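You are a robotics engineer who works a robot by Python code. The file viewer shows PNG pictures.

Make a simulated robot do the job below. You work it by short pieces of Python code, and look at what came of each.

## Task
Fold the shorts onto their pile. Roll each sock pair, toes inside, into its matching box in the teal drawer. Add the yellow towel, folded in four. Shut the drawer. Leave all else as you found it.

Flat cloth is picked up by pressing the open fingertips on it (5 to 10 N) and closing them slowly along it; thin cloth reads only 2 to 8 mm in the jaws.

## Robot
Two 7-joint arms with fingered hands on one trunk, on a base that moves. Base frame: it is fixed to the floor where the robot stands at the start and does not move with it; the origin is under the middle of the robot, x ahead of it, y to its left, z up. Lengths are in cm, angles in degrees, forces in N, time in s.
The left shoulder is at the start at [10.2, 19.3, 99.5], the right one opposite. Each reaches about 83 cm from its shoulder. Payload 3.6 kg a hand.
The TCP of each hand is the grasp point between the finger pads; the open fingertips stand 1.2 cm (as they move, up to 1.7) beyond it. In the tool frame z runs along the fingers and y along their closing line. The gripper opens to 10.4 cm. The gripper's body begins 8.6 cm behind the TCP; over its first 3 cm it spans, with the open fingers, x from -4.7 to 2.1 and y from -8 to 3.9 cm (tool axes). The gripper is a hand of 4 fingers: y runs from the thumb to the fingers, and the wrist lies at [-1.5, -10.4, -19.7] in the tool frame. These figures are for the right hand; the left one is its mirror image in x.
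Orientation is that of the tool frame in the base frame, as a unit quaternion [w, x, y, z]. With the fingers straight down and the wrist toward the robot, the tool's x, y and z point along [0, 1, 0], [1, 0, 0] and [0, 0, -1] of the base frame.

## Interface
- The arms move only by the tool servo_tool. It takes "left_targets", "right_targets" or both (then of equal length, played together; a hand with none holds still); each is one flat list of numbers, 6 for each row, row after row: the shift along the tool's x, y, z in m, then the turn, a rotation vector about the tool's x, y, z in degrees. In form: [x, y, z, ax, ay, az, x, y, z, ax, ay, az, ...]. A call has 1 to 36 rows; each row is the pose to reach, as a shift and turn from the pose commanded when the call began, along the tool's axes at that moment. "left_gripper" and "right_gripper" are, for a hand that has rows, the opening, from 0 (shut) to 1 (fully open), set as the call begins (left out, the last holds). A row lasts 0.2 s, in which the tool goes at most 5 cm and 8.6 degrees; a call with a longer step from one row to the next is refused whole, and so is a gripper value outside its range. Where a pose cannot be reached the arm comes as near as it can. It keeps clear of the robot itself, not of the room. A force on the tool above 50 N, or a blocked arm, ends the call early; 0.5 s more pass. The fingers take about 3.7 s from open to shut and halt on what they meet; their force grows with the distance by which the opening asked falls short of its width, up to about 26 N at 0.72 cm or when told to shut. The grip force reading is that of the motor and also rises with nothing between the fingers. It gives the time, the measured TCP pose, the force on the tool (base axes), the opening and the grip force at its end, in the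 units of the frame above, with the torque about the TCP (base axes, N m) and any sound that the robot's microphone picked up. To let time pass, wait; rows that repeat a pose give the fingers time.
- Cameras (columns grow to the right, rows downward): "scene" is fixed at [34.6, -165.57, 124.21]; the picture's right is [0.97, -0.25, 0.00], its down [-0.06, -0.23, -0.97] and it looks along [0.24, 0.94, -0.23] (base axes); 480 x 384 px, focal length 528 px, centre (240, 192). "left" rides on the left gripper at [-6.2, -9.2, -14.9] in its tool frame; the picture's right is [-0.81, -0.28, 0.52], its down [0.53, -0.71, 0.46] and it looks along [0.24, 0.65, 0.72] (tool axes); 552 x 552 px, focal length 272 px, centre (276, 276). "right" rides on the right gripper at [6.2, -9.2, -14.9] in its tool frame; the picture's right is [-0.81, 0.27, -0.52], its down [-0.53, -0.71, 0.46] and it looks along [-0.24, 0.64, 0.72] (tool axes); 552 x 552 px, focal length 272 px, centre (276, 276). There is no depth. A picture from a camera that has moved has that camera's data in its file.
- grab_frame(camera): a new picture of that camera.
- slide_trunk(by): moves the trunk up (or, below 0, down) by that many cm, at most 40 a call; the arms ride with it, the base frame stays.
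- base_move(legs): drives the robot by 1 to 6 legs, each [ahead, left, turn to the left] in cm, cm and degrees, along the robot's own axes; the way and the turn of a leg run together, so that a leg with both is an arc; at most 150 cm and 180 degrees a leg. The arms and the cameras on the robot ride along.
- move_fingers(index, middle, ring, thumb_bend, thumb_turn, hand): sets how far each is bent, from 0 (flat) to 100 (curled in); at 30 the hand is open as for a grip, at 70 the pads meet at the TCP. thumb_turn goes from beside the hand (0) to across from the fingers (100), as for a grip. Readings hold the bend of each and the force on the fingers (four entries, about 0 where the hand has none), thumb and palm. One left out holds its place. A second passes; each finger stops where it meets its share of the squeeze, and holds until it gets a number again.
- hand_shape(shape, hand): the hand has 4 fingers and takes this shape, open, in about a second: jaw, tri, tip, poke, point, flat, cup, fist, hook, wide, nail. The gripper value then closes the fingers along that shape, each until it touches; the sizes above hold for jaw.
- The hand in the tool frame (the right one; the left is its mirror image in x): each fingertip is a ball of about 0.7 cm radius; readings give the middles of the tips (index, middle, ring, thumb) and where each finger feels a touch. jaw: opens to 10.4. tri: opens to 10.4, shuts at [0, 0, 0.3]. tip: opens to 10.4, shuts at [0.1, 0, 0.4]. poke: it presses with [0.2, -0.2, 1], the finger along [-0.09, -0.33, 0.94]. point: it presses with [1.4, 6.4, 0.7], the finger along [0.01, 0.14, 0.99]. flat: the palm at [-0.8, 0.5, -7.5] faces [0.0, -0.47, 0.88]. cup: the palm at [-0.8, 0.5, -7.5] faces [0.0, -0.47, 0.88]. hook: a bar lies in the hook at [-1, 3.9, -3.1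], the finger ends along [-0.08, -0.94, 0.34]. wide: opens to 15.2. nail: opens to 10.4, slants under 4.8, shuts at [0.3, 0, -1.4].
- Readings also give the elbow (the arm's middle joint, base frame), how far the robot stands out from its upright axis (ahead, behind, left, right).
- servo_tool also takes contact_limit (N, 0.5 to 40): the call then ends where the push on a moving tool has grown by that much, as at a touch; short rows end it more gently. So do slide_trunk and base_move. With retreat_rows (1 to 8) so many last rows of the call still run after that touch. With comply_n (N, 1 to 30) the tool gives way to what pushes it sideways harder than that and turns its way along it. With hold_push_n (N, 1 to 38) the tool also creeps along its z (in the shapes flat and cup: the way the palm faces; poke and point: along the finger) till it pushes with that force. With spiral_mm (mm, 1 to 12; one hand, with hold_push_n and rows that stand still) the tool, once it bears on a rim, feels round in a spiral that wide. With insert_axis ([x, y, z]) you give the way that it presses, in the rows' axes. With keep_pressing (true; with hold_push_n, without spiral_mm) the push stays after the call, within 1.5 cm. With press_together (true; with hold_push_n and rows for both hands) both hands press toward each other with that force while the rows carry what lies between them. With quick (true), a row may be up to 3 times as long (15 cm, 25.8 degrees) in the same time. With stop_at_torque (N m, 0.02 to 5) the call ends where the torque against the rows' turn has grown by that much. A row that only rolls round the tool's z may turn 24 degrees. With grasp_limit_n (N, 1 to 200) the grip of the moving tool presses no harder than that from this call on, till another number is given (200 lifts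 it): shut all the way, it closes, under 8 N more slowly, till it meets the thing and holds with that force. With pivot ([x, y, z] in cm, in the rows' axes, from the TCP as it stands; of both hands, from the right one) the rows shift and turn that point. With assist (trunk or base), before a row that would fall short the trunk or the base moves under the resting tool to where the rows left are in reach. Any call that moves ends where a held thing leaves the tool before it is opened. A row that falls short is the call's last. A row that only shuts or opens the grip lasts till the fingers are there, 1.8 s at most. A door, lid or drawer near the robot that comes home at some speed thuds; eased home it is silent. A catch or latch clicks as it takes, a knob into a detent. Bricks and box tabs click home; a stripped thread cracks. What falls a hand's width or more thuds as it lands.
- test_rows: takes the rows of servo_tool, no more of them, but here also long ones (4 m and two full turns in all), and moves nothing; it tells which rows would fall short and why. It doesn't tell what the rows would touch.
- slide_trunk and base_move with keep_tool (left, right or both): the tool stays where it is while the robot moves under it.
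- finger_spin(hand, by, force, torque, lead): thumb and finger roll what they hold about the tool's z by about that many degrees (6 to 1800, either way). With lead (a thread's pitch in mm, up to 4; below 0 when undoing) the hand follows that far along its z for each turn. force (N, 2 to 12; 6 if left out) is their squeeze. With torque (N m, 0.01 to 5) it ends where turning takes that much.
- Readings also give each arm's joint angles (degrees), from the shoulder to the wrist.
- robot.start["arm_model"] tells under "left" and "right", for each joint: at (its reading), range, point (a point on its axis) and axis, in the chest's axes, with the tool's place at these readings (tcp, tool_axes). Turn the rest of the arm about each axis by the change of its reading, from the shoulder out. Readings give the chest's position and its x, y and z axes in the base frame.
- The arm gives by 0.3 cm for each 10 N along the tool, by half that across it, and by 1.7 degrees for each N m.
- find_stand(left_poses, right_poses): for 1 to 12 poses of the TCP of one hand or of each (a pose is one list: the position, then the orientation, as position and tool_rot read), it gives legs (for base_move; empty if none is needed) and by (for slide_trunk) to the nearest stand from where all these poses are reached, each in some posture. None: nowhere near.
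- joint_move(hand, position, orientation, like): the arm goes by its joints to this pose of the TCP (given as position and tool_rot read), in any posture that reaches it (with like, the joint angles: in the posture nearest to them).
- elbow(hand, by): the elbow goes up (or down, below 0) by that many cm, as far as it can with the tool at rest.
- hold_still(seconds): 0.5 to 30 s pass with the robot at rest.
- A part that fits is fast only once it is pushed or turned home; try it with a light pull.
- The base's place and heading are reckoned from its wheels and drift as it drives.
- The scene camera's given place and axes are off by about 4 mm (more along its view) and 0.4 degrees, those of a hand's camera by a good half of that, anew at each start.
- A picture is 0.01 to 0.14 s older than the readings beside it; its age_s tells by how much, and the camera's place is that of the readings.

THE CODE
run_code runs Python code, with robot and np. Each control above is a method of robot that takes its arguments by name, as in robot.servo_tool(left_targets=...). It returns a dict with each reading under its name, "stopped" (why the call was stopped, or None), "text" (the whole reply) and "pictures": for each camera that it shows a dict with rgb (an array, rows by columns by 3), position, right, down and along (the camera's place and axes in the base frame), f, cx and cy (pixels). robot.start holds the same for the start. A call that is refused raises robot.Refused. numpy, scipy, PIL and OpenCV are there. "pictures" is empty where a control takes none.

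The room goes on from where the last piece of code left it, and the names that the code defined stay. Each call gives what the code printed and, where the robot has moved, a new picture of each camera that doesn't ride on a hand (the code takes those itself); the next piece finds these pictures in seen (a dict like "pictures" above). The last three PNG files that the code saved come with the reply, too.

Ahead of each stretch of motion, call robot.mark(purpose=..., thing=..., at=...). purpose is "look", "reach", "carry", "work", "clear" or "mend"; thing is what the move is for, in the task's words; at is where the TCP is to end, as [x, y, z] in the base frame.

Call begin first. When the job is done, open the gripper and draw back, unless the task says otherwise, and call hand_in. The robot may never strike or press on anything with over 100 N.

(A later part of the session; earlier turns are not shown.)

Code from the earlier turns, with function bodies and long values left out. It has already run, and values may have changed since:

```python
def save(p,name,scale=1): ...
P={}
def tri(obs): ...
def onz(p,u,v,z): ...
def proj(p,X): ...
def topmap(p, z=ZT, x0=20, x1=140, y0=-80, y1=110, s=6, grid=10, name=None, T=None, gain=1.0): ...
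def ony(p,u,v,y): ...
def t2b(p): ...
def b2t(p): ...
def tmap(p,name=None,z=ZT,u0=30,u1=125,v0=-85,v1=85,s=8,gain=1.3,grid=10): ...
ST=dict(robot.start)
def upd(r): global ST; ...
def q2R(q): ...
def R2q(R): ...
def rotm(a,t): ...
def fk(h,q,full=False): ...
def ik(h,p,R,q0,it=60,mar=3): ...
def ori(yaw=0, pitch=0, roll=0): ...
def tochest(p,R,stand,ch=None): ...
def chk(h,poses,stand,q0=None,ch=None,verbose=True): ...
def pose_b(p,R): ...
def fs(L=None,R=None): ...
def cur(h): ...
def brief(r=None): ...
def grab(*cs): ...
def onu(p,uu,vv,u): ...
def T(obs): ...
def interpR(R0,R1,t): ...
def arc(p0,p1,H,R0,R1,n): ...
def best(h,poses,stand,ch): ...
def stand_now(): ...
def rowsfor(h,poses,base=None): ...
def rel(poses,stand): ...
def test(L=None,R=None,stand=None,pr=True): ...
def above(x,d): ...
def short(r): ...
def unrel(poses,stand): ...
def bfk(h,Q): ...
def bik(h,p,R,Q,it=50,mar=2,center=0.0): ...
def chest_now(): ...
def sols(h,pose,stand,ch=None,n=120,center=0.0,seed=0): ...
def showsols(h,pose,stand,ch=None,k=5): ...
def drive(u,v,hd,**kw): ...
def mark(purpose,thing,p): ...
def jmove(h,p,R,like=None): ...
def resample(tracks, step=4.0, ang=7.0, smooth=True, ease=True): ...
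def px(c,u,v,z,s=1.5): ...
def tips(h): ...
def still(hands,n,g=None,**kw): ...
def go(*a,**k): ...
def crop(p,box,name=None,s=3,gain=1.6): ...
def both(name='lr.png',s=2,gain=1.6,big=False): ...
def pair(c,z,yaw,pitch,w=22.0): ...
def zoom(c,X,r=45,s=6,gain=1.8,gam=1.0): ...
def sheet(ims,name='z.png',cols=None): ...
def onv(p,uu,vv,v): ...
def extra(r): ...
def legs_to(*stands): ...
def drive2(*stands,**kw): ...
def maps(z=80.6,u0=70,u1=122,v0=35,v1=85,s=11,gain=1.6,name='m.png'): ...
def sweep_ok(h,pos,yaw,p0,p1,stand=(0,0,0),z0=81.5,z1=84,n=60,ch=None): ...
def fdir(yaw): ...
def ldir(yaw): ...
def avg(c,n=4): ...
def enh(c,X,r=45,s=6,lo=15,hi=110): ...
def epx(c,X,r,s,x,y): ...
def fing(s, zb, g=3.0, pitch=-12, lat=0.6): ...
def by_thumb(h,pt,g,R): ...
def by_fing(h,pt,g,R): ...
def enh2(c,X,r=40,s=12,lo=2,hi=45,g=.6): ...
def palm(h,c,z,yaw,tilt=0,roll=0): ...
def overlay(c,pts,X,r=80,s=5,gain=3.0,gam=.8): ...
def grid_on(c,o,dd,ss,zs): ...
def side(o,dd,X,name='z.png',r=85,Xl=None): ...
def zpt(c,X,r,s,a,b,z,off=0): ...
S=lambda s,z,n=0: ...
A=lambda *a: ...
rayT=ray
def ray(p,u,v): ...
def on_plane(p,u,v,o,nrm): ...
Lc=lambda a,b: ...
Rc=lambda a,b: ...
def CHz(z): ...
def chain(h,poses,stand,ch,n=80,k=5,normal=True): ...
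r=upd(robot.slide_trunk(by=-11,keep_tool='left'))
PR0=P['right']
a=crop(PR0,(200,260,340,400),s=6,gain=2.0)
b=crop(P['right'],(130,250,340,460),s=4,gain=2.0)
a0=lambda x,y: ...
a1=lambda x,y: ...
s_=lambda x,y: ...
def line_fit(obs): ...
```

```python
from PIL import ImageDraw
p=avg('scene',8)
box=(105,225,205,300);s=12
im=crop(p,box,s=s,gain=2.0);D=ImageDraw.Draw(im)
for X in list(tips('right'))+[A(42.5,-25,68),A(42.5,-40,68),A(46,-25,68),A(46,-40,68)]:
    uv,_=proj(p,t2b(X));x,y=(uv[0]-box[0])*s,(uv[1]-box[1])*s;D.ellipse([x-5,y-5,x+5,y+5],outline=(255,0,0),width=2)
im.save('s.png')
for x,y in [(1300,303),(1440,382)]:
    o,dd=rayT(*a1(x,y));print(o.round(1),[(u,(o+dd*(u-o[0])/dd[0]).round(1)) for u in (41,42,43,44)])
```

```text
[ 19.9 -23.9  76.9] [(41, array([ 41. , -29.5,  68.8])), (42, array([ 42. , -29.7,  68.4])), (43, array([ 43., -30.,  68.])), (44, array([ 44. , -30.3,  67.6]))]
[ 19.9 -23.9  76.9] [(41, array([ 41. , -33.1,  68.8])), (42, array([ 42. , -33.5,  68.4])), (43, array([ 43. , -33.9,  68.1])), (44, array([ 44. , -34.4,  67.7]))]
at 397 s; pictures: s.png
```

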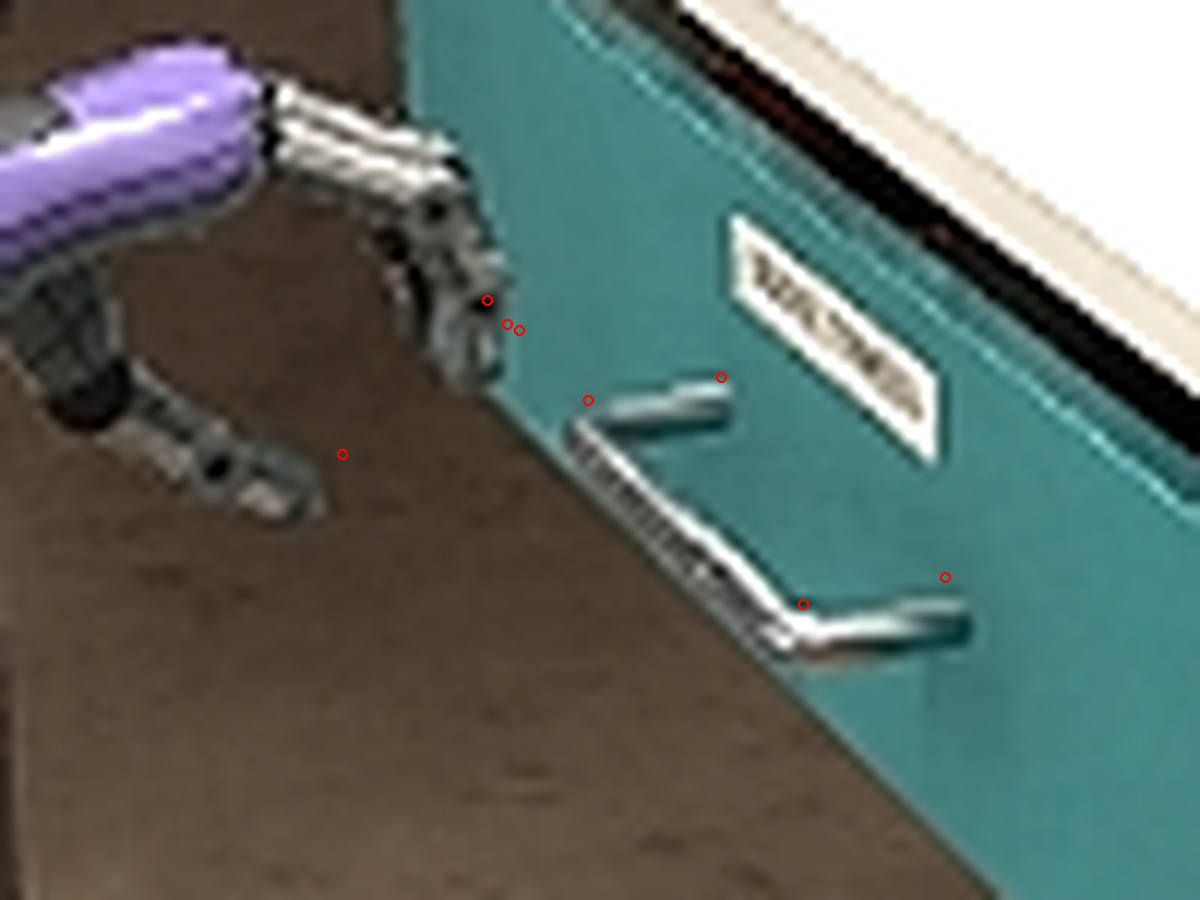

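```python
for yw,pt,v in [(0,30,-31),(0,27,-31),(-4,30,-31),(0,24,-31)]:
  Rr=ori(yw,pt)
  print(yw,pt,short(test(None,[(A(41.3,v,71.6),Rr),(A(44.1,v,67.0),Rr)]+[(A(u,v,67.3),Rr) for u in (36,30,24,18,12,6,2)],pr=False))[:160])
```

```text
0 30 right hand would fall short: row 2 (row 2: joint 1, 2 at its end (1 is at the shoulder); short by 0.9 cm and 0.0 degrees; another posture of the arm reaches the
0 27 right hand would fall short: row 2 (row 2: joint 1, 2 at its end (1 is at the shoulder); short by 0.5 cm and 0.0 degrees; another posture of the arm reaches the
-4 30 right hand would fall short: row 2 (row 2: joint 1, 2 at its end (1 is at the shoulder); short by 0.6 cm and 0.0 degrees; another posture of the arm reaches the
0 24 every row is in reach
at 397 s; pictures: scene
```

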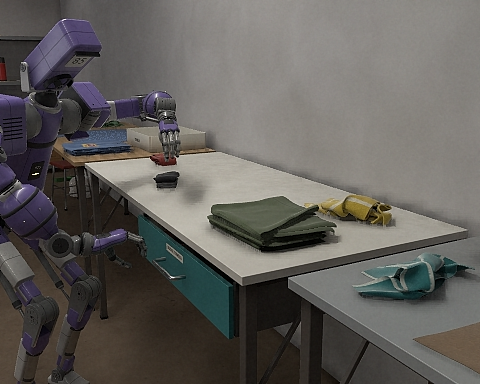

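```python
go(R=[(A(40.5,-30.6,73.2),ori(0,37)),(A(43.4,-31,73.2),ori(0,35))],gr=0.27,step=2)
print(tips('right'))
avg('right');avg('scene',6)
box=(115,225,205,300);s=10
sheet([crop(P['scene'],box,s=s,gain=2.0),crop(P['right'],(130,250,340,440),s=4,gain=2.0)],'z.png')
```

```text
t=398.8 stopped=None
 l p=[57.3 -3.1 95. ] y=[-0.21 -0.93  0.31] z=[-0.07 -0.3  -0.95] F=[-0.7 -0.2 -0.4] gap=5.02 grip=0.2 ff=[0.1, 0.0, 0.0, 0.0, 0.1, 0.0] q=[ 78  91 -40 133 100 -38  -8]
 r p=[ 43.4 -31.   73.2] y=[0.82 0.   0.58] z=[ 0.58  0.01 -0.82] F=[ 0.1  0.1 -0.3] gap=2.81 grip=0.0 ff=[0.0, 0.0, 0.1, 0.1, 0.0, 0.1] q=[-58 144  41  86  80  32   9]
[[ 45.4 -30.4  74.1]
 [ 45.4 -32.2  74.1]
 [ 45.2 -33.9  74.5]
 [ 41.8 -31.1  71.7]]
at 399 s; pictures: scene, z.png
```

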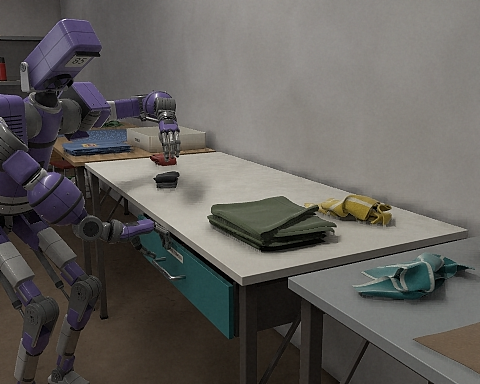

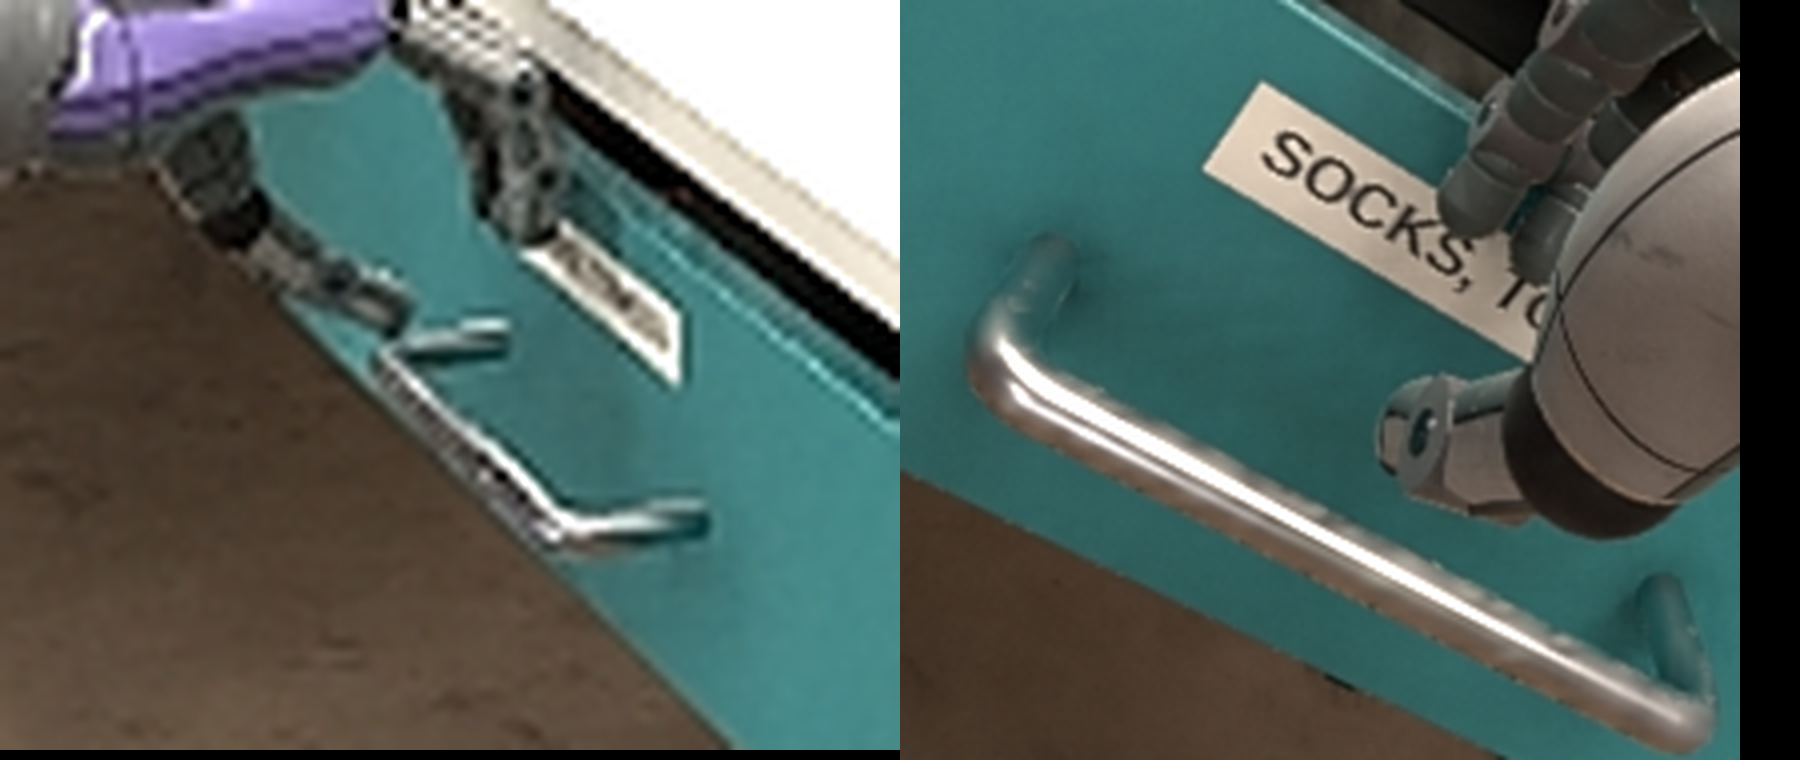

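```python
PR1=None
a2=lambda x,y:(P['right'],130+(x-900)/4,250+y/4)
for x,y in [(1200,482),(1600,676)]:
    o,dd=rayT(*a2(x,y));print(o.round(1),[(u,(o+dd*(u-o[0])/dd[0]).round(1)) for u in (42,43,44)])
print(T([a0(350,180),a2(1202,166)]),line_fit([a0(400,415),a0(520,503),a2(1200,482),a2(1600,676)]))
```

```text
[ 27.3 -25.1  80. ] [(42, array([ 42. , -28.7,  68.9])), (43, array([ 43. , -29. ,  68.2])), (44, array([ 44. , -29.2,  67.4]))]
[ 27.3 -25.1  80. ] [(42, array([ 42. , -36.6,  69.1])), (43, array([ 43. , -37.4,  68.3])), (44, array([ 44. , -38.2,  67.6]))]
(array([ 47.7, -26.4,  71. ]), [0.04, 0.04]) (array([44.04, 67.46]), array([ 0.07, -0.08, -0.07,  0.08]))
at 399 s; pictures: none, as the robot has not moved
```

```python
r=upd(robot.slide_trunk(by=-4.5,keep_tool='left'));extra(r);brief(r)
go(R=[(A(44.0,-31,67.1),ori(0,35))],step=0.6,contact_limit=6)
r=still(['right'],4,g=0,grasp_limit_n=200,comply_n=5);brief(r);print(tips('right'))
avg('right');avg('scene',6)
sheet([crop(P['scene'],box,s=s,gain=2.0),crop(P['right'],(130,250,340,440),s=4,gain=2.0)],'z.png')
```

```text
t=400.0 stopped=None
 l p=[57.2 -3.1 95.1] y=[-0.21 -0.93  0.31] z=[-0.07 -0.3  -0.95] F=[-0.3 -0.   0. ] gap=5.02 grip=0.1 ff=[0.0, 0.0, 0.0, 0.1, 0.0, 0.1] q=[ 87  92 -36 133 105 -45  -6]
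 r p=[ 43.4 -31.1  68.7] y=[ 0.82 -0.    0.58] z=[ 0.58  0.01 -0.82] F=[ 0.2  0.1 -0.2] gap=2.81 grip=0.0 ff=[0.1, 0.0, 0.0, 0.1, 0.0, 0.1] q=[-59 140  47  87  76  29   8]
t=401.2 stopped=None
 l p=[57.3 -3.1 95. ] y=[-0.21 -0.93  0.31] z=[-0.07 -0.3  -0.95] F=[-0.2 -0.1  0. ] gap=5.02 grip=0.1 ff=[0.1, 0.0, 0.0, 0.1, 0.1, 0.1] q=[ 87  92 -37 133 105 -45  -6]
 r p=[ 44.  -31.   67.1] y=[ 0.82 -0.    0.57] z=[ 0.57 -0.   -0.82] F=[ 0.4  0.  -0.3] gap=2.81 grip=0.0 ff=[0.0, 0.0, 0.0, 0.0, 0.0, 0.0] q=[-62 143  48  84  77  29   7]
   >> left_mean force: [-0.15, -0.22, 0.07]
   >> right_mean force: [3.49, 0.27, -2.04]
   >> right_touch: [[0.58, 0.62, -0.54], [-1.24, 0.56, -0.52], [-2.71, 0.73, -0.56], [0.02, -0.22, -0.73]]
t=403.6 stopped=None
 l p=[57.3 -3.1 95. ] y=[-0.21 -0.93  0.31] z=[-0.07 -0.3  -0.95] F=[-0.2 -0.3  0.1] gap=5.02 grip=0.1 ff=[0.1, 0.1, 0.1, 0.0, 0.0, 0.0] q=[ 87  92 -37 133 105 -45  -6]
 r p=[ 44.  -30.9  66.6] y=[ 0.82 -0.    0.57] z=[ 0.57  0.   -0.82] F=[ 3.5 -0.2 -3.2] gap=0.00 grip=26.0 ff=[13.3, 7.1, 2.7, 0.0, 21.6, 0.1] q=[-62 143  47  84  77  30   8]
[[ 44.5 -30.4  66.6]
 [ 44.2 -32.3  66.5]
 [ 44.6 -33.7  67. ]
 [ 43.7 -31.1  66.3]]
at 404 s; pictures: scene, z.png
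```

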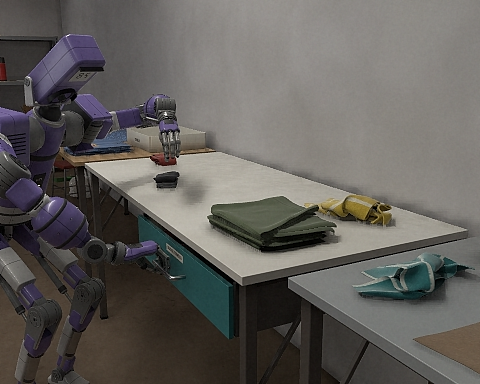

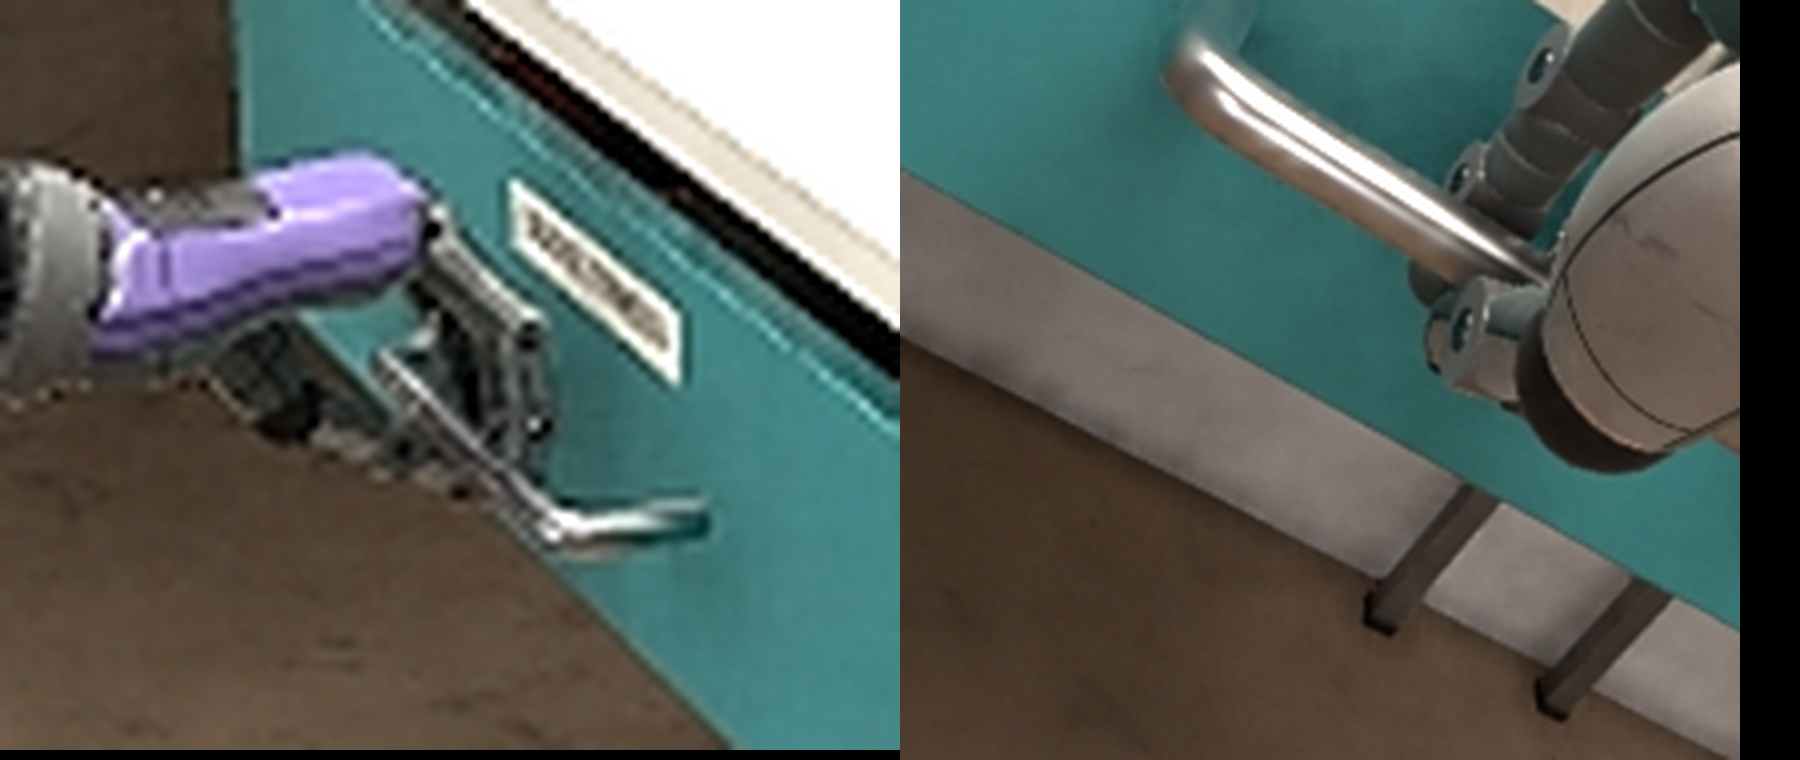

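```python
for x,y in [(127,170),(97,237)]: print(on_plane(PR0,x,y,[47.4,0,0],A(1,0,0)).round(1))
st=stand_now();f=fdir(st[2]);l=ldir(st[2])
p=P['scene'];box2=(0,170,130,384);s2=5
im=crop(p,box2,s=s2,gain=2.2);D=ImageDraw.Draw(im)
def pj(X):
    uv,_=proj(p,t2b(X));return ((uv[0]-4.3-box2[0])*s2,(uv[1]+3.2-box2[1])*s2)
for lat,col in ((-10,(255,0,0)),):
    for a in (-10,0,10,20): D.line([pj(A(st[0],st[1],0)+f*a+l*lat+[0,0,z]) for z in (30,80)],fill=col)
    for z in (40,50,62,76): D.line([pj(A(st[0],st[1],0)+f*a+l*lat+[0,0,z]) for a in (-10,20)],fill=col)
for u in (5,15,25): D.line([pj(A(u,0,z)) for z in (62,76)],fill=(0,255,255),width=2)
im.save('s.png');print(ST['stands out'])
grab('left');crop(P['left'],(0,0,552,552),name='l.png',s=1,gain=1.6)
```

```text
[47.4  1.6 75.1]
[47.4  1.4 62.1]
[64.0, 29.0, 57.0, 44.0]
at 404 s; pictures: s.png, l.png
```

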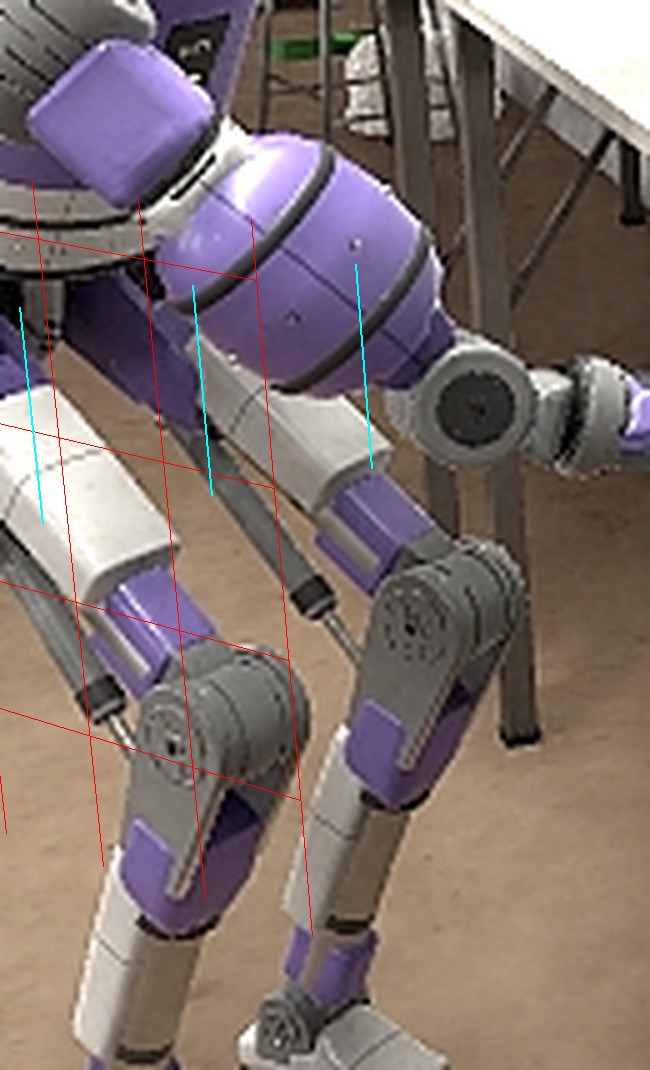

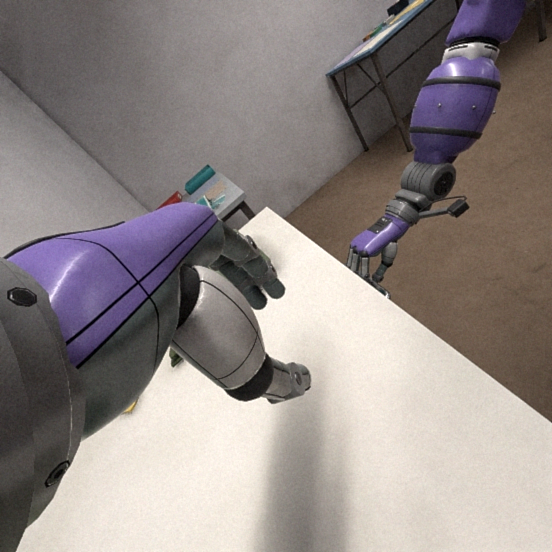

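```python
p0,R0=cur('right')
mark('work','teal drawer',p0+[-34,0,0])
ds=list(np.cumsum([.3,.5,.7,.9,1.1]+[1.3]*17+[1.1,.9,.6]))
rows=rowsfor('right',[(p0+[-x,0,0],R0) for x in ds])
print(short(robot.test_rows(right_targets=rows)))
r=upd(robot.servo_tool(right_targets=rows,comply_n=8));extra(r);brief(r)
both(big=True,gain=1.8)
```

```text
every row is in reach
   >> right_touch: [[0.58, 0.54, -0.62], [-1.25, 0.51, -0.52], [-2.76, 0.73, -0.64], [-0.01, -0.13, -0.63]]
t=409.1 stopped=None
 l p=[57.3 -3.1 95. ] y=[-0.21 -0.93  0.31] z=[-0.07 -0.3  -0.95] F=[-0.3 -0.2  0.1] gap=5.02 grip=0.1 ff=[0.0, 0.1, 0.0, 0.0, 0.0, 0.0] q=[ 87  92 -37 133 105 -45  -6]
 r p=[ 16.1 -31.   66.6] y=[ 0.82 -0.    0.57] z=[ 0.57 -0.   -0.82] F=[ 9.3 -2.6 -4.4] gap=0.00 grip=25.6 ff=[15.6, 7.7, 3.2, 0.0, 21.5, 0.1] q=[-47 109  20  93  45  50  19]
at 409 s; pictures: scene, lr.png
```

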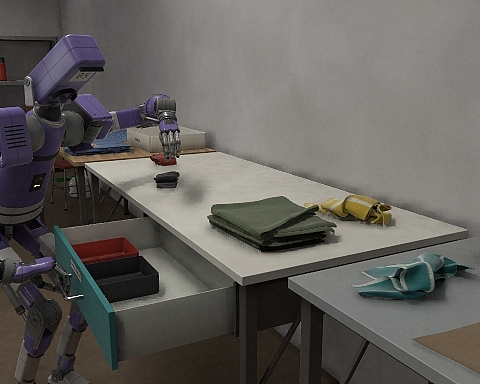

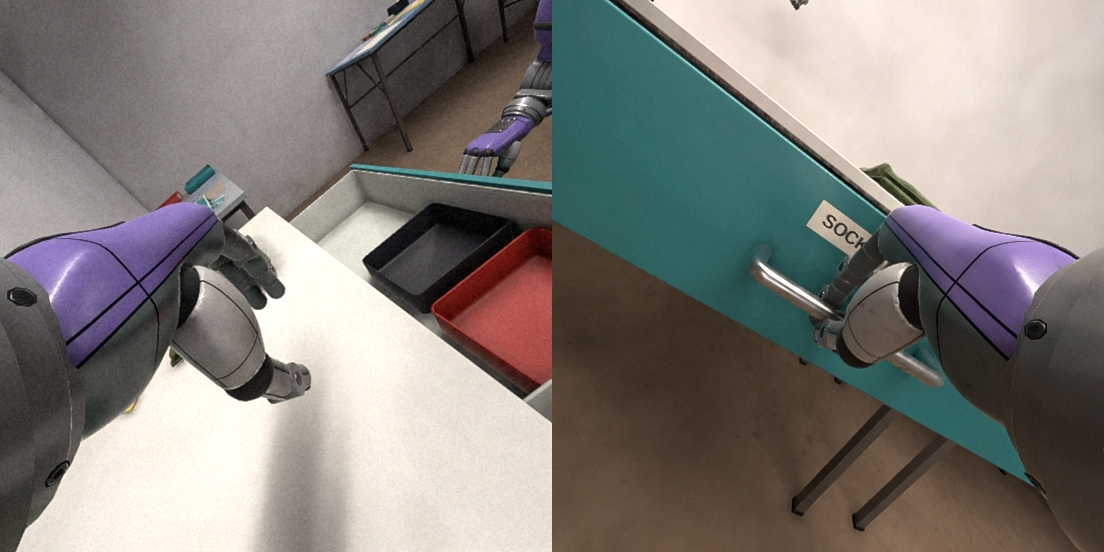

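```python
avg('left');avg('scene',6)
sheet([crop(P['left'],(280,140,552,430),s=3,gain=2.0),crop(P['scene'],(45,205,245,370),s=5,gain=1.8)],'z.png')
```

```text
at 409 s; pictures: z.png
```

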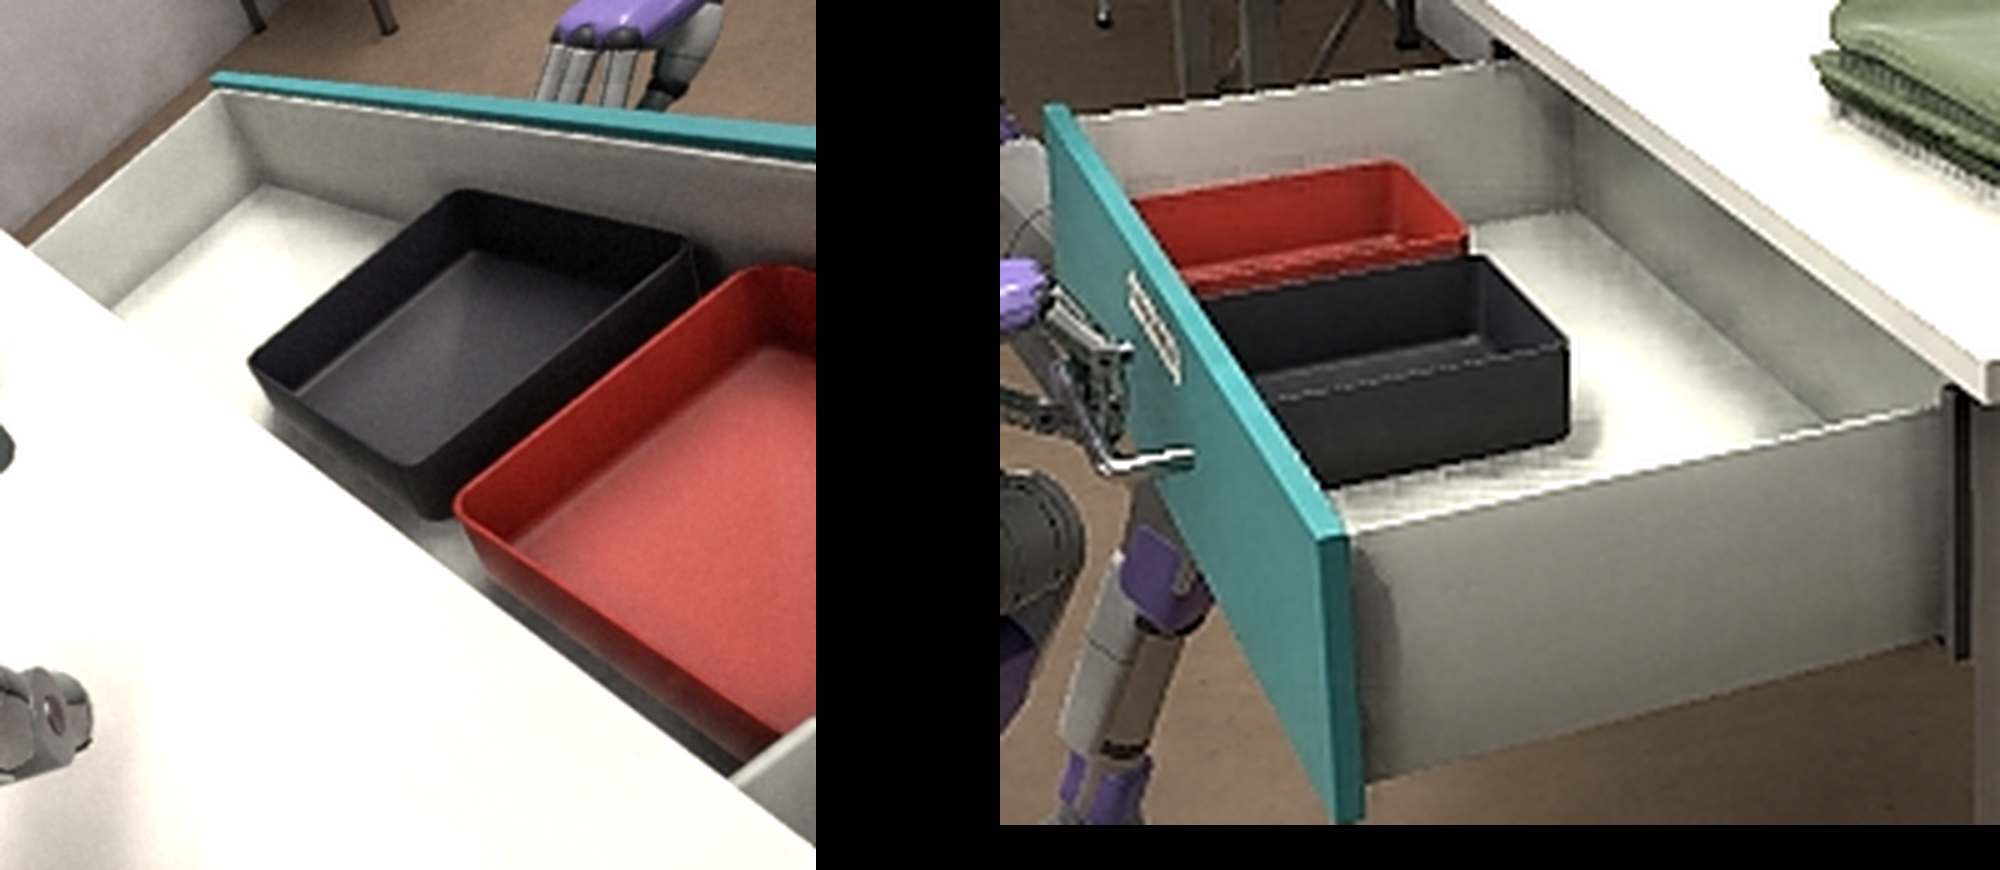

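```python
Lc=lambda x,y:(P['left'],280+x/3,140+y/3)
Sc=lambda x,y:(P['scene'],45+(x-1000)/5+4.3,205+y/5-3.2)
print('grey back-right rim',T([Lc(249,361),Sc(1568,345)]))
print('grey back-left rim',T([Lc(408,466),Sc(1478,256)]))
print('red back-right rim',T([Lc(455,508),Sc(1468,232)]))
print('grey back-right foot',T([Lc(275,408),Sc(1568,432)]))
print('front right top',T([Lc(222,74),Sc(1335,537)]))
print('inner front right top',T([Lc(218,93),Sc(1350,533)]))
for z in (68.5,69.2):
    print(z,[ (n,on_plane(*Lc(x,y),[0,0,z],A(0,0,1)).round(1)[:2]) for n,(x,y) in dict(gFR=(462,187),gFL=(694,238),gBL=(408,470),gBR=(247,361),rFR=(748,264),rBR=(452,508)).items()])
print([on_plane(*Lc(262,184),[0,0,z],A(0,0,1)).round(1) for z in (62,62.7,63.4)])
print('floor back-left',[on_plane(*Sc(1576,208),[0,0,z],A(0,0,1)).round(1) for z in (62,62.7,63.4)])
print('red back-left rim',[on_plane(*Sc(1398,163),[0,0,z],A(0,0,1)).round(1) for z in (68.5,69.2)])
print('side top',on_plane(*Sc(1940,405),[0,-65.5,0],A(0,1,0)).round(1),on_plane(*Sc(1940,640),[0,-65.5,0],A(0,1,0)).round(1))
```

```text
grey back-right rim (array([ 40.8, -36.7,  68.5]), [0.3, 0.3])
grey back-left rim (array([ 40.9, -20.5,  68.5]), [0.24, 0.24])
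red back-right rim (array([ 41.5, -16.5,  68.7]), [0.28, 0.28])
grey back-right foot (array([ 40.7, -36.8,  63.3]), [0.12, 0.12])
front right top (array([ 19.7, -66.9,  74.7]), [0.46, 0.46])
inner front right top (array([ 21. , -65.6,  74. ]), [0.06, 0.06])
68.5 [('gFR', array([ 21. , -36.6])), ('gFL', array([ 21.1, -20.5])), ('gBL', array([ 40.8, -20.2])), ('gBR', array([ 40.6, -36.7])), ('rFR', array([ 21.9, -17.1])), ('rBR', array([ 41.3, -16.7]))]
69.2 [('gFR', array([ 21.7, -35.7])), ('gFL', array([ 21.7, -19.9])), ('gBL', array([ 41.1, -19.7])), ('gBR', array([ 40.8, -35.8])), ('rFR', array([ 22.5, -16.6])), ('rBR', array([ 41.5, -16.1]))]
[array([ 20.7, -67. ,  62. ]), array([ 21.2, -65.7,  62.7]), array([ 21.7, -64.5,  63.4])]
floor back-left [array([55.8,  3.1, 62. ]), array([55.2,  1.2, 62.7]), array([54.5, -0.7, 63.4])]
red back-left rim [array([42.1, -0.3, 68.5]), array([41.5, -2.5, 69.2])]
side top [ 49.5 -65.5  74.1] [ 49.5 -65.5  61.8]
at 409 s; pictures: none, as the robot has not moved
```

```python
p0,R0=cur('right')
rows=rowsfor('right',[(p0+[-x,0,0],R0) for x in np.arange(0.5,5.1,0.5)])
r=upd(robot.servo_tool(right_targets=rows,contact_limit=9));extra(r);brief(r)
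```

```text
>> right_touch: [[0.57, 0.56, -0.52], [-1.26, 0.48, -0.52], [-2.69, 0.8, -0.82], [0.0, -0.09, -0.73]]
   >> stopped in row 10 (right hand): the force on the tool changed by as much as was asked; the commanded pose now lies on the row's line, as far along as the tool got
t=411.8 stopped=stopped in row 10 (right hand): the force on the tool changed by as much as was asked; the commanded pose now lies on the row's line, as far along as the tool got
 l p=[57.3 -3.2 95. ] y=[-0.21 -0.93  0.31] z=[-0.07 -0.3  -0.95] F=[-0.8 -0.3  0.1] gap=5.02 grip=0.0 ff=[0.0, 0.0, 0.1, 0.1, 0.0, 0.0] q=[ 87  92 -37 133 105 -45  -6]
 r p=[ 12.  -31.   66.5] y=[ 0.82 -0.    0.57] z=[ 0.57  0.   -0.82] F=[ 6.2 -2.2 -5.1] gap=0.00 grip=26.0 ff=[14.7, 6.7, 3.0, 0.0, 22.0, 0.0] q=[-44 105  16  90  40  55  22]
at 412 s; pictures: scene
```

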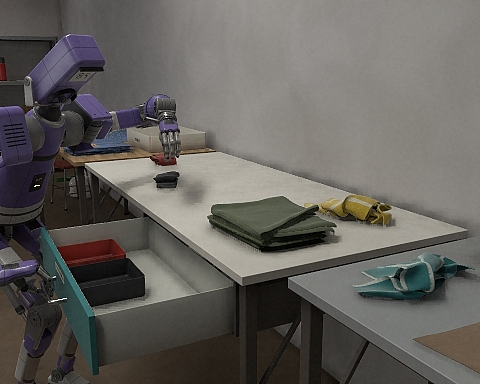

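```python
st=stand_now();ch=chest_now()
print(chain('left',[(A(68,28,81.6),ori(-99,8)),(A(65,20,89),ori(-110,-15)),(A(61.5,13,83),ori(-120,-45))],st,ch))
Lp=[(A(58.5,0,95),ori(-103,17)),(A(64,15,94),ori(-101,12)),(A(67.5,27,89.5),ori(-99,8))]
pr,Rr=cur('right')
Rp=[(pr+[-1.2,0,4.5],ori(0,35)),(A(7.5,-31,78),ori(0,30)),(A(5,-30,85),ori(0,22))]
print(short(test(Lp+[(A(68,28,81.6),ori(-99,8)),(A(65,20,89),ori(-110,-15)),(A(61.5,13,83),ori(-120,-45))],Rp+[Rp[-1]]*3,pr=False)))
```

```text
10 [-47  47  81 112 127 -71 -73] [-41 101  77 133  90 -96 -11]
every row is in reach
at 412 s; pictures: scene
```

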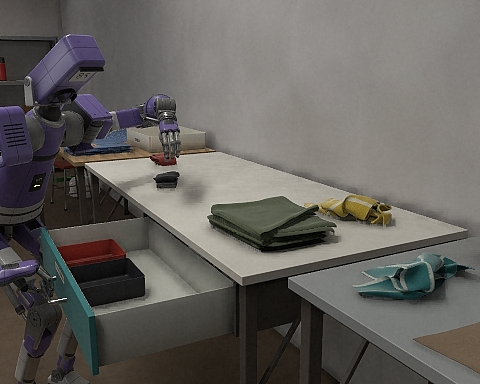

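```python
mark('clear','teal drawer',Rp[-1][0])
r=still(['right'],3,g=0.25);print(tips('right'),ST['right_opening'] if 'right_opening' in ST else '')
go(R=[(pr+[-.6,0,2.2],ori(0,35)),Rp[0]],step=1.5,show=False)
mark('reach','grey sock pair',A(68,28,81.7))
go(L=[(A(61,7,94.5),ori(-102,15)),(A(65,18,93.5),ori(-101,12)),Lp[-1]],R=[Rp[1],(A(6,-30.5,82),ori(0,26)),Rp[2]],step=3.5)
print(b2t(ST['left_elbow']),b2t(ST['right_elbow']),tips('left'))
avg('left');avg('right')
tmap(P['left'],name='m.png',z=82,u0=52,u1=84,v0=8,v1=42,s=24,gain=2.6,grid=5)
both(big=True,gain=1.8)
```

```text
>> left_mean force: [-0.51, -0.31, 0.01]
   >> right_mean force: [0.31, 0.01, -0.77]
[[ 14.  -30.4  67.2]
 [ 13.9 -32.1  67.2]
 [ 13.8 -33.7  67.4]
 [ 10.5 -31.   64.9]] 
t=418.5 stopped=None
 l p=[67.6 27.  89.5] y=[-0.15 -0.98  0.14] z=[-0.02 -0.14 -0.99] F=[-0.3 -0.7  0.1] gap=5.02 grip=0.0 ff=[0.0, 0.0, 0.0, 0.0, 0.0, 0.0] q=[110 135 -80 114 143 -67 -74]
 r p=[  5. -30.  85.] y=[ 0.93 -0.    0.38] z=[ 0.38 -0.   -0.93] F=[ 0.2 -0.  -0.5] gap=2.43 grip=0.0 ff=[0.0, 0.0, 0.0, 0.1, 0.1, 0.1] q=[ 23 135 -51 111  43  62  32]
[ 46.01620036  54.21170819 109.7       ] [-10.88819425 -15.49862013 123.5       ] [[66.4 23.9 89.5]
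 [68.2 23.7 89.5]
 [69.9 23.5 90. ]
 [68.  30.3 88.7]]
at 419 s; pictures: scene, m.png, lr.png
```

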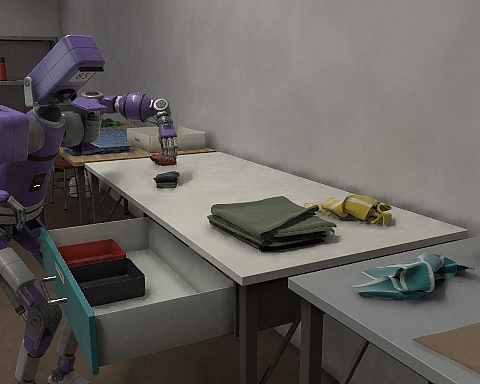

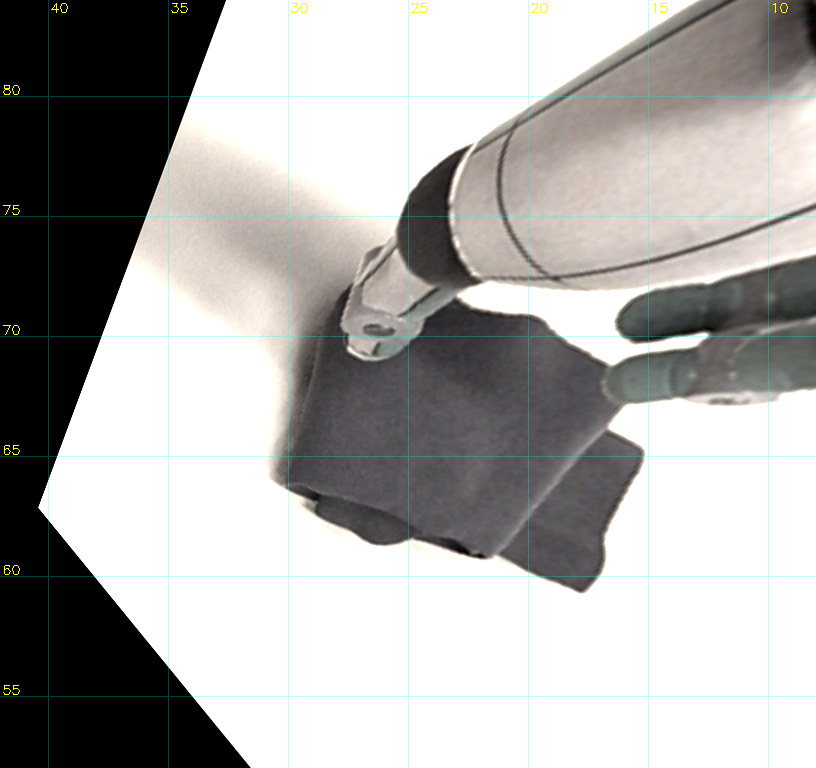

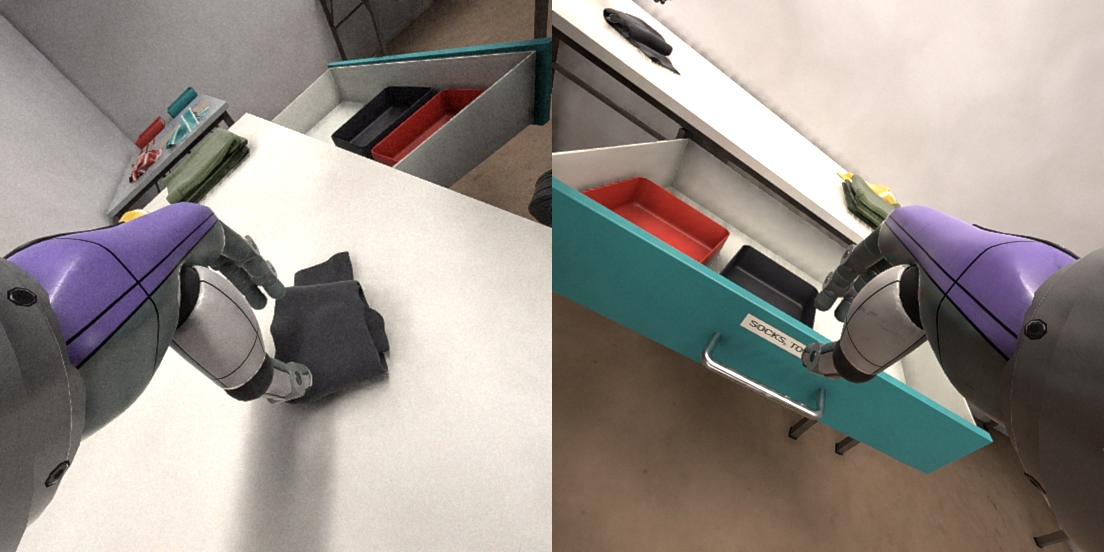

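```python
flip=[(A(66.6,26.2,85.5),ori(-108,0)),(A(65.4,22.8,88.5),ori(-113,-11)),(A(63.7,18.8,88.8),ori(-119,-23)),(A(62.0,15.6,86.4),ori(-124,-35)),(A(61.2,14.3,83.0),ori(-127,-45))]
print(short(test([(A(66.9,27.6,81.3),ori(-106,8))]+flip,None,pr=False)))
go(L=[(A(67.1,27.4,86.4),ori(-103,8)),(A(66.9,27.6,83.4),ori(-106,8))],step=2,show=False)
go(L=[(A(66.9,27.6,81.8),ori(-106,8))],step=0.6,contact_limit=4)
print(tips('left'))
r=still(['left'],10,g=0,hold_push_n=5,grasp_limit_n=16);brief(r)
print(tips('left'))
avg('right');avg('left')
tmap(P['left'],name='m.png',z=82,u0=52,u1=84,v0=8,v1=42,s=24,gain=2.6,grid=5)
sheet([zoom('left',[66,25,82],r=100,s=4,gain=2.8),zoom('right',[65,23,82],r=50,s=8,gain=2.8)],'z.png')
```

```text
every row is in reach
   >> stopped in row 4 (left hand): the force on the tool changed by as much as was asked; the commanded pose now lies on the row's line, as far along as the tool got
t=421.6 stopped=stopped in row 4 (left hand): the force on the tool changed by as much as was asked; the commanded pose now lies on the row's line, as far along as the tool got
 l p=[66.9 27.6 82.2] y=[-0.27 -0.95  0.14] z=[-0.04 -0.14 -0.99] F=[-0.5  0.3  3. ] gap=4.94 grip=0.1 ff=[0.0, 0.0, 0.0, 0.0, 0.0, 0.0] q=[114 131 -94 112 140 -65 -87]
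 r p=[  5.  -29.9  85. ] y=[ 0.93 -0.    0.38] z=[ 0.38 -0.   -0.93] F=[ 0.3 -0.1 -0.5] gap=2.43 grip=0.2 ff=[0.0, 0.1, 0.0, 0.0, 0.0, 0.1] q=[ 23 135 -51 111  43  62  32]
[[65.4 24.6 82.3]
 [67.1 24.2 82.3]
 [68.7 23.8 82.8]
 [67.7 30.7 81.5]]
   >> left_mean force: [-1.44, -0.48, 4.66]
   >> right_mean force: [0.32, -0.04, -0.35]
t=425.9 stopped=None
 l p=[66.9 27.6 82.2] y=[-0.27 -0.95  0.14] z=[-0.04 -0.14 -0.99] F=[-1.5 -0.1  4.6] gap=0.00 grip=16.1 ff=[0.0, 0.0, 0.0, 0.0, 0.0, 0.0] q=[114 131 -94 112 140 -65 -87]
 r p=[  5. -30.  85.] y=[ 0.93 -0.    0.38] z=[ 0.38 -0.   -0.93] F=[ 0.4 -0.1 -0.2] gap=2.43 grip=0.1 ff=[0.0, 0.0, 0.0, 0.0, 0.1, 0.0] q=[ 23 135 -51 111  43  62  32]
[[66.5 27.  81.9]
 [67.9 26.6 82. ]
 [69.5 26.8 82.1]
 [67.4 28.6 81.6]]
at 426 s; pictures: scene, m.png, z.png
```

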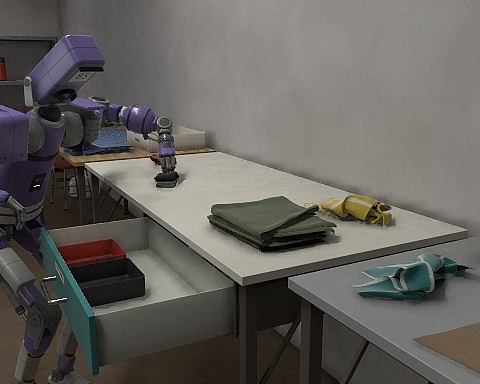

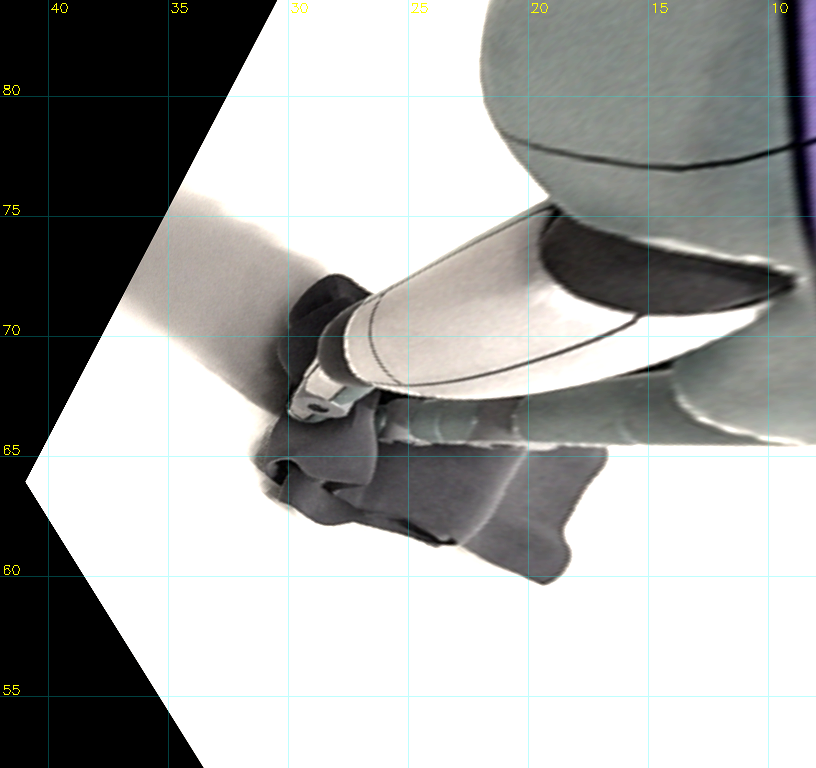

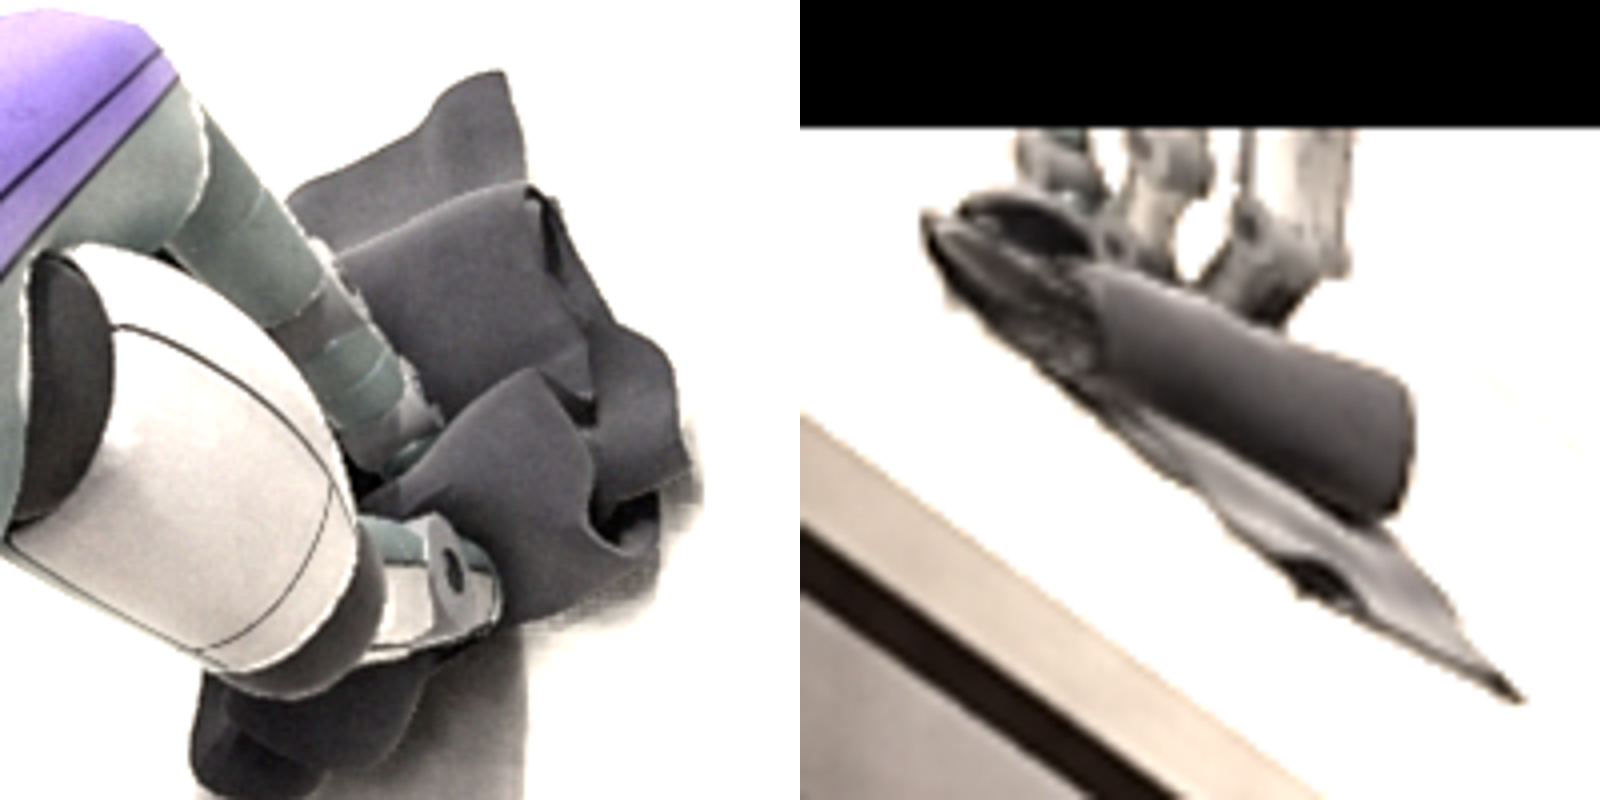

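```python
flip=[(A(66.6,26.4,85.5),ori(-108,0)),(A(65.6,23.4,88.3),ori(-113,-11)),(A(64.0,19.7,88.5),ori(-119,-23)),(A(62.3,16.6,86.2),ori(-124,-35)),(A(61.5,15.3,82.9),ori(-127,-45))]
mark('work','grey sock pair',flip[-1][0])
go(L=flip,step=1.6,ang=5)
print(tips('left'))
avg('right');avg('left')
tmap(P['left'],name='m.png',z=81.5,u0=50,u1=82,v0=2,v1=36,s=24,gain=2.6,grid=5)
sheet([zoom('left',[63,18,82],r=100,s=4,gain=2.8),zoom('right',[63,18,82],r=50,s=8,gain=2.8)],'z.png')
```

```text
t=429.2 stopped=None
 l p=[61.6 15.3 82.6] y=[-0.43 -0.56 -0.71] z=[ 0.42  0.57 -0.71] F=[-0.8 -0.5  0.7] gap=0.00 grip=15.7 ff=[0.0, 0.1, 0.0, 0.0, 0.0, 0.0] q=[  77   81  -38  137   86 -105  -19]
 r p=[  5. -30.  85.] y=[ 0.93 -0.    0.38] z=[ 0.38 -0.   -0.93] F=[ 0.5 -0.1 -0.3] gap=2.43 grip=0.1 ff=[0.0, 0.0, 0.0, 0.0, 0.0, 0.0] q=[ 23 135 -51 111  43  62  32]
[[61.4 15.3 81.8]
 [62.6 14.6 82.1]
 [63.9 13.8 82.6]
 [62.3 16.2 83.2]]
at 429 s; pictures: scene, m.png, z.png
```

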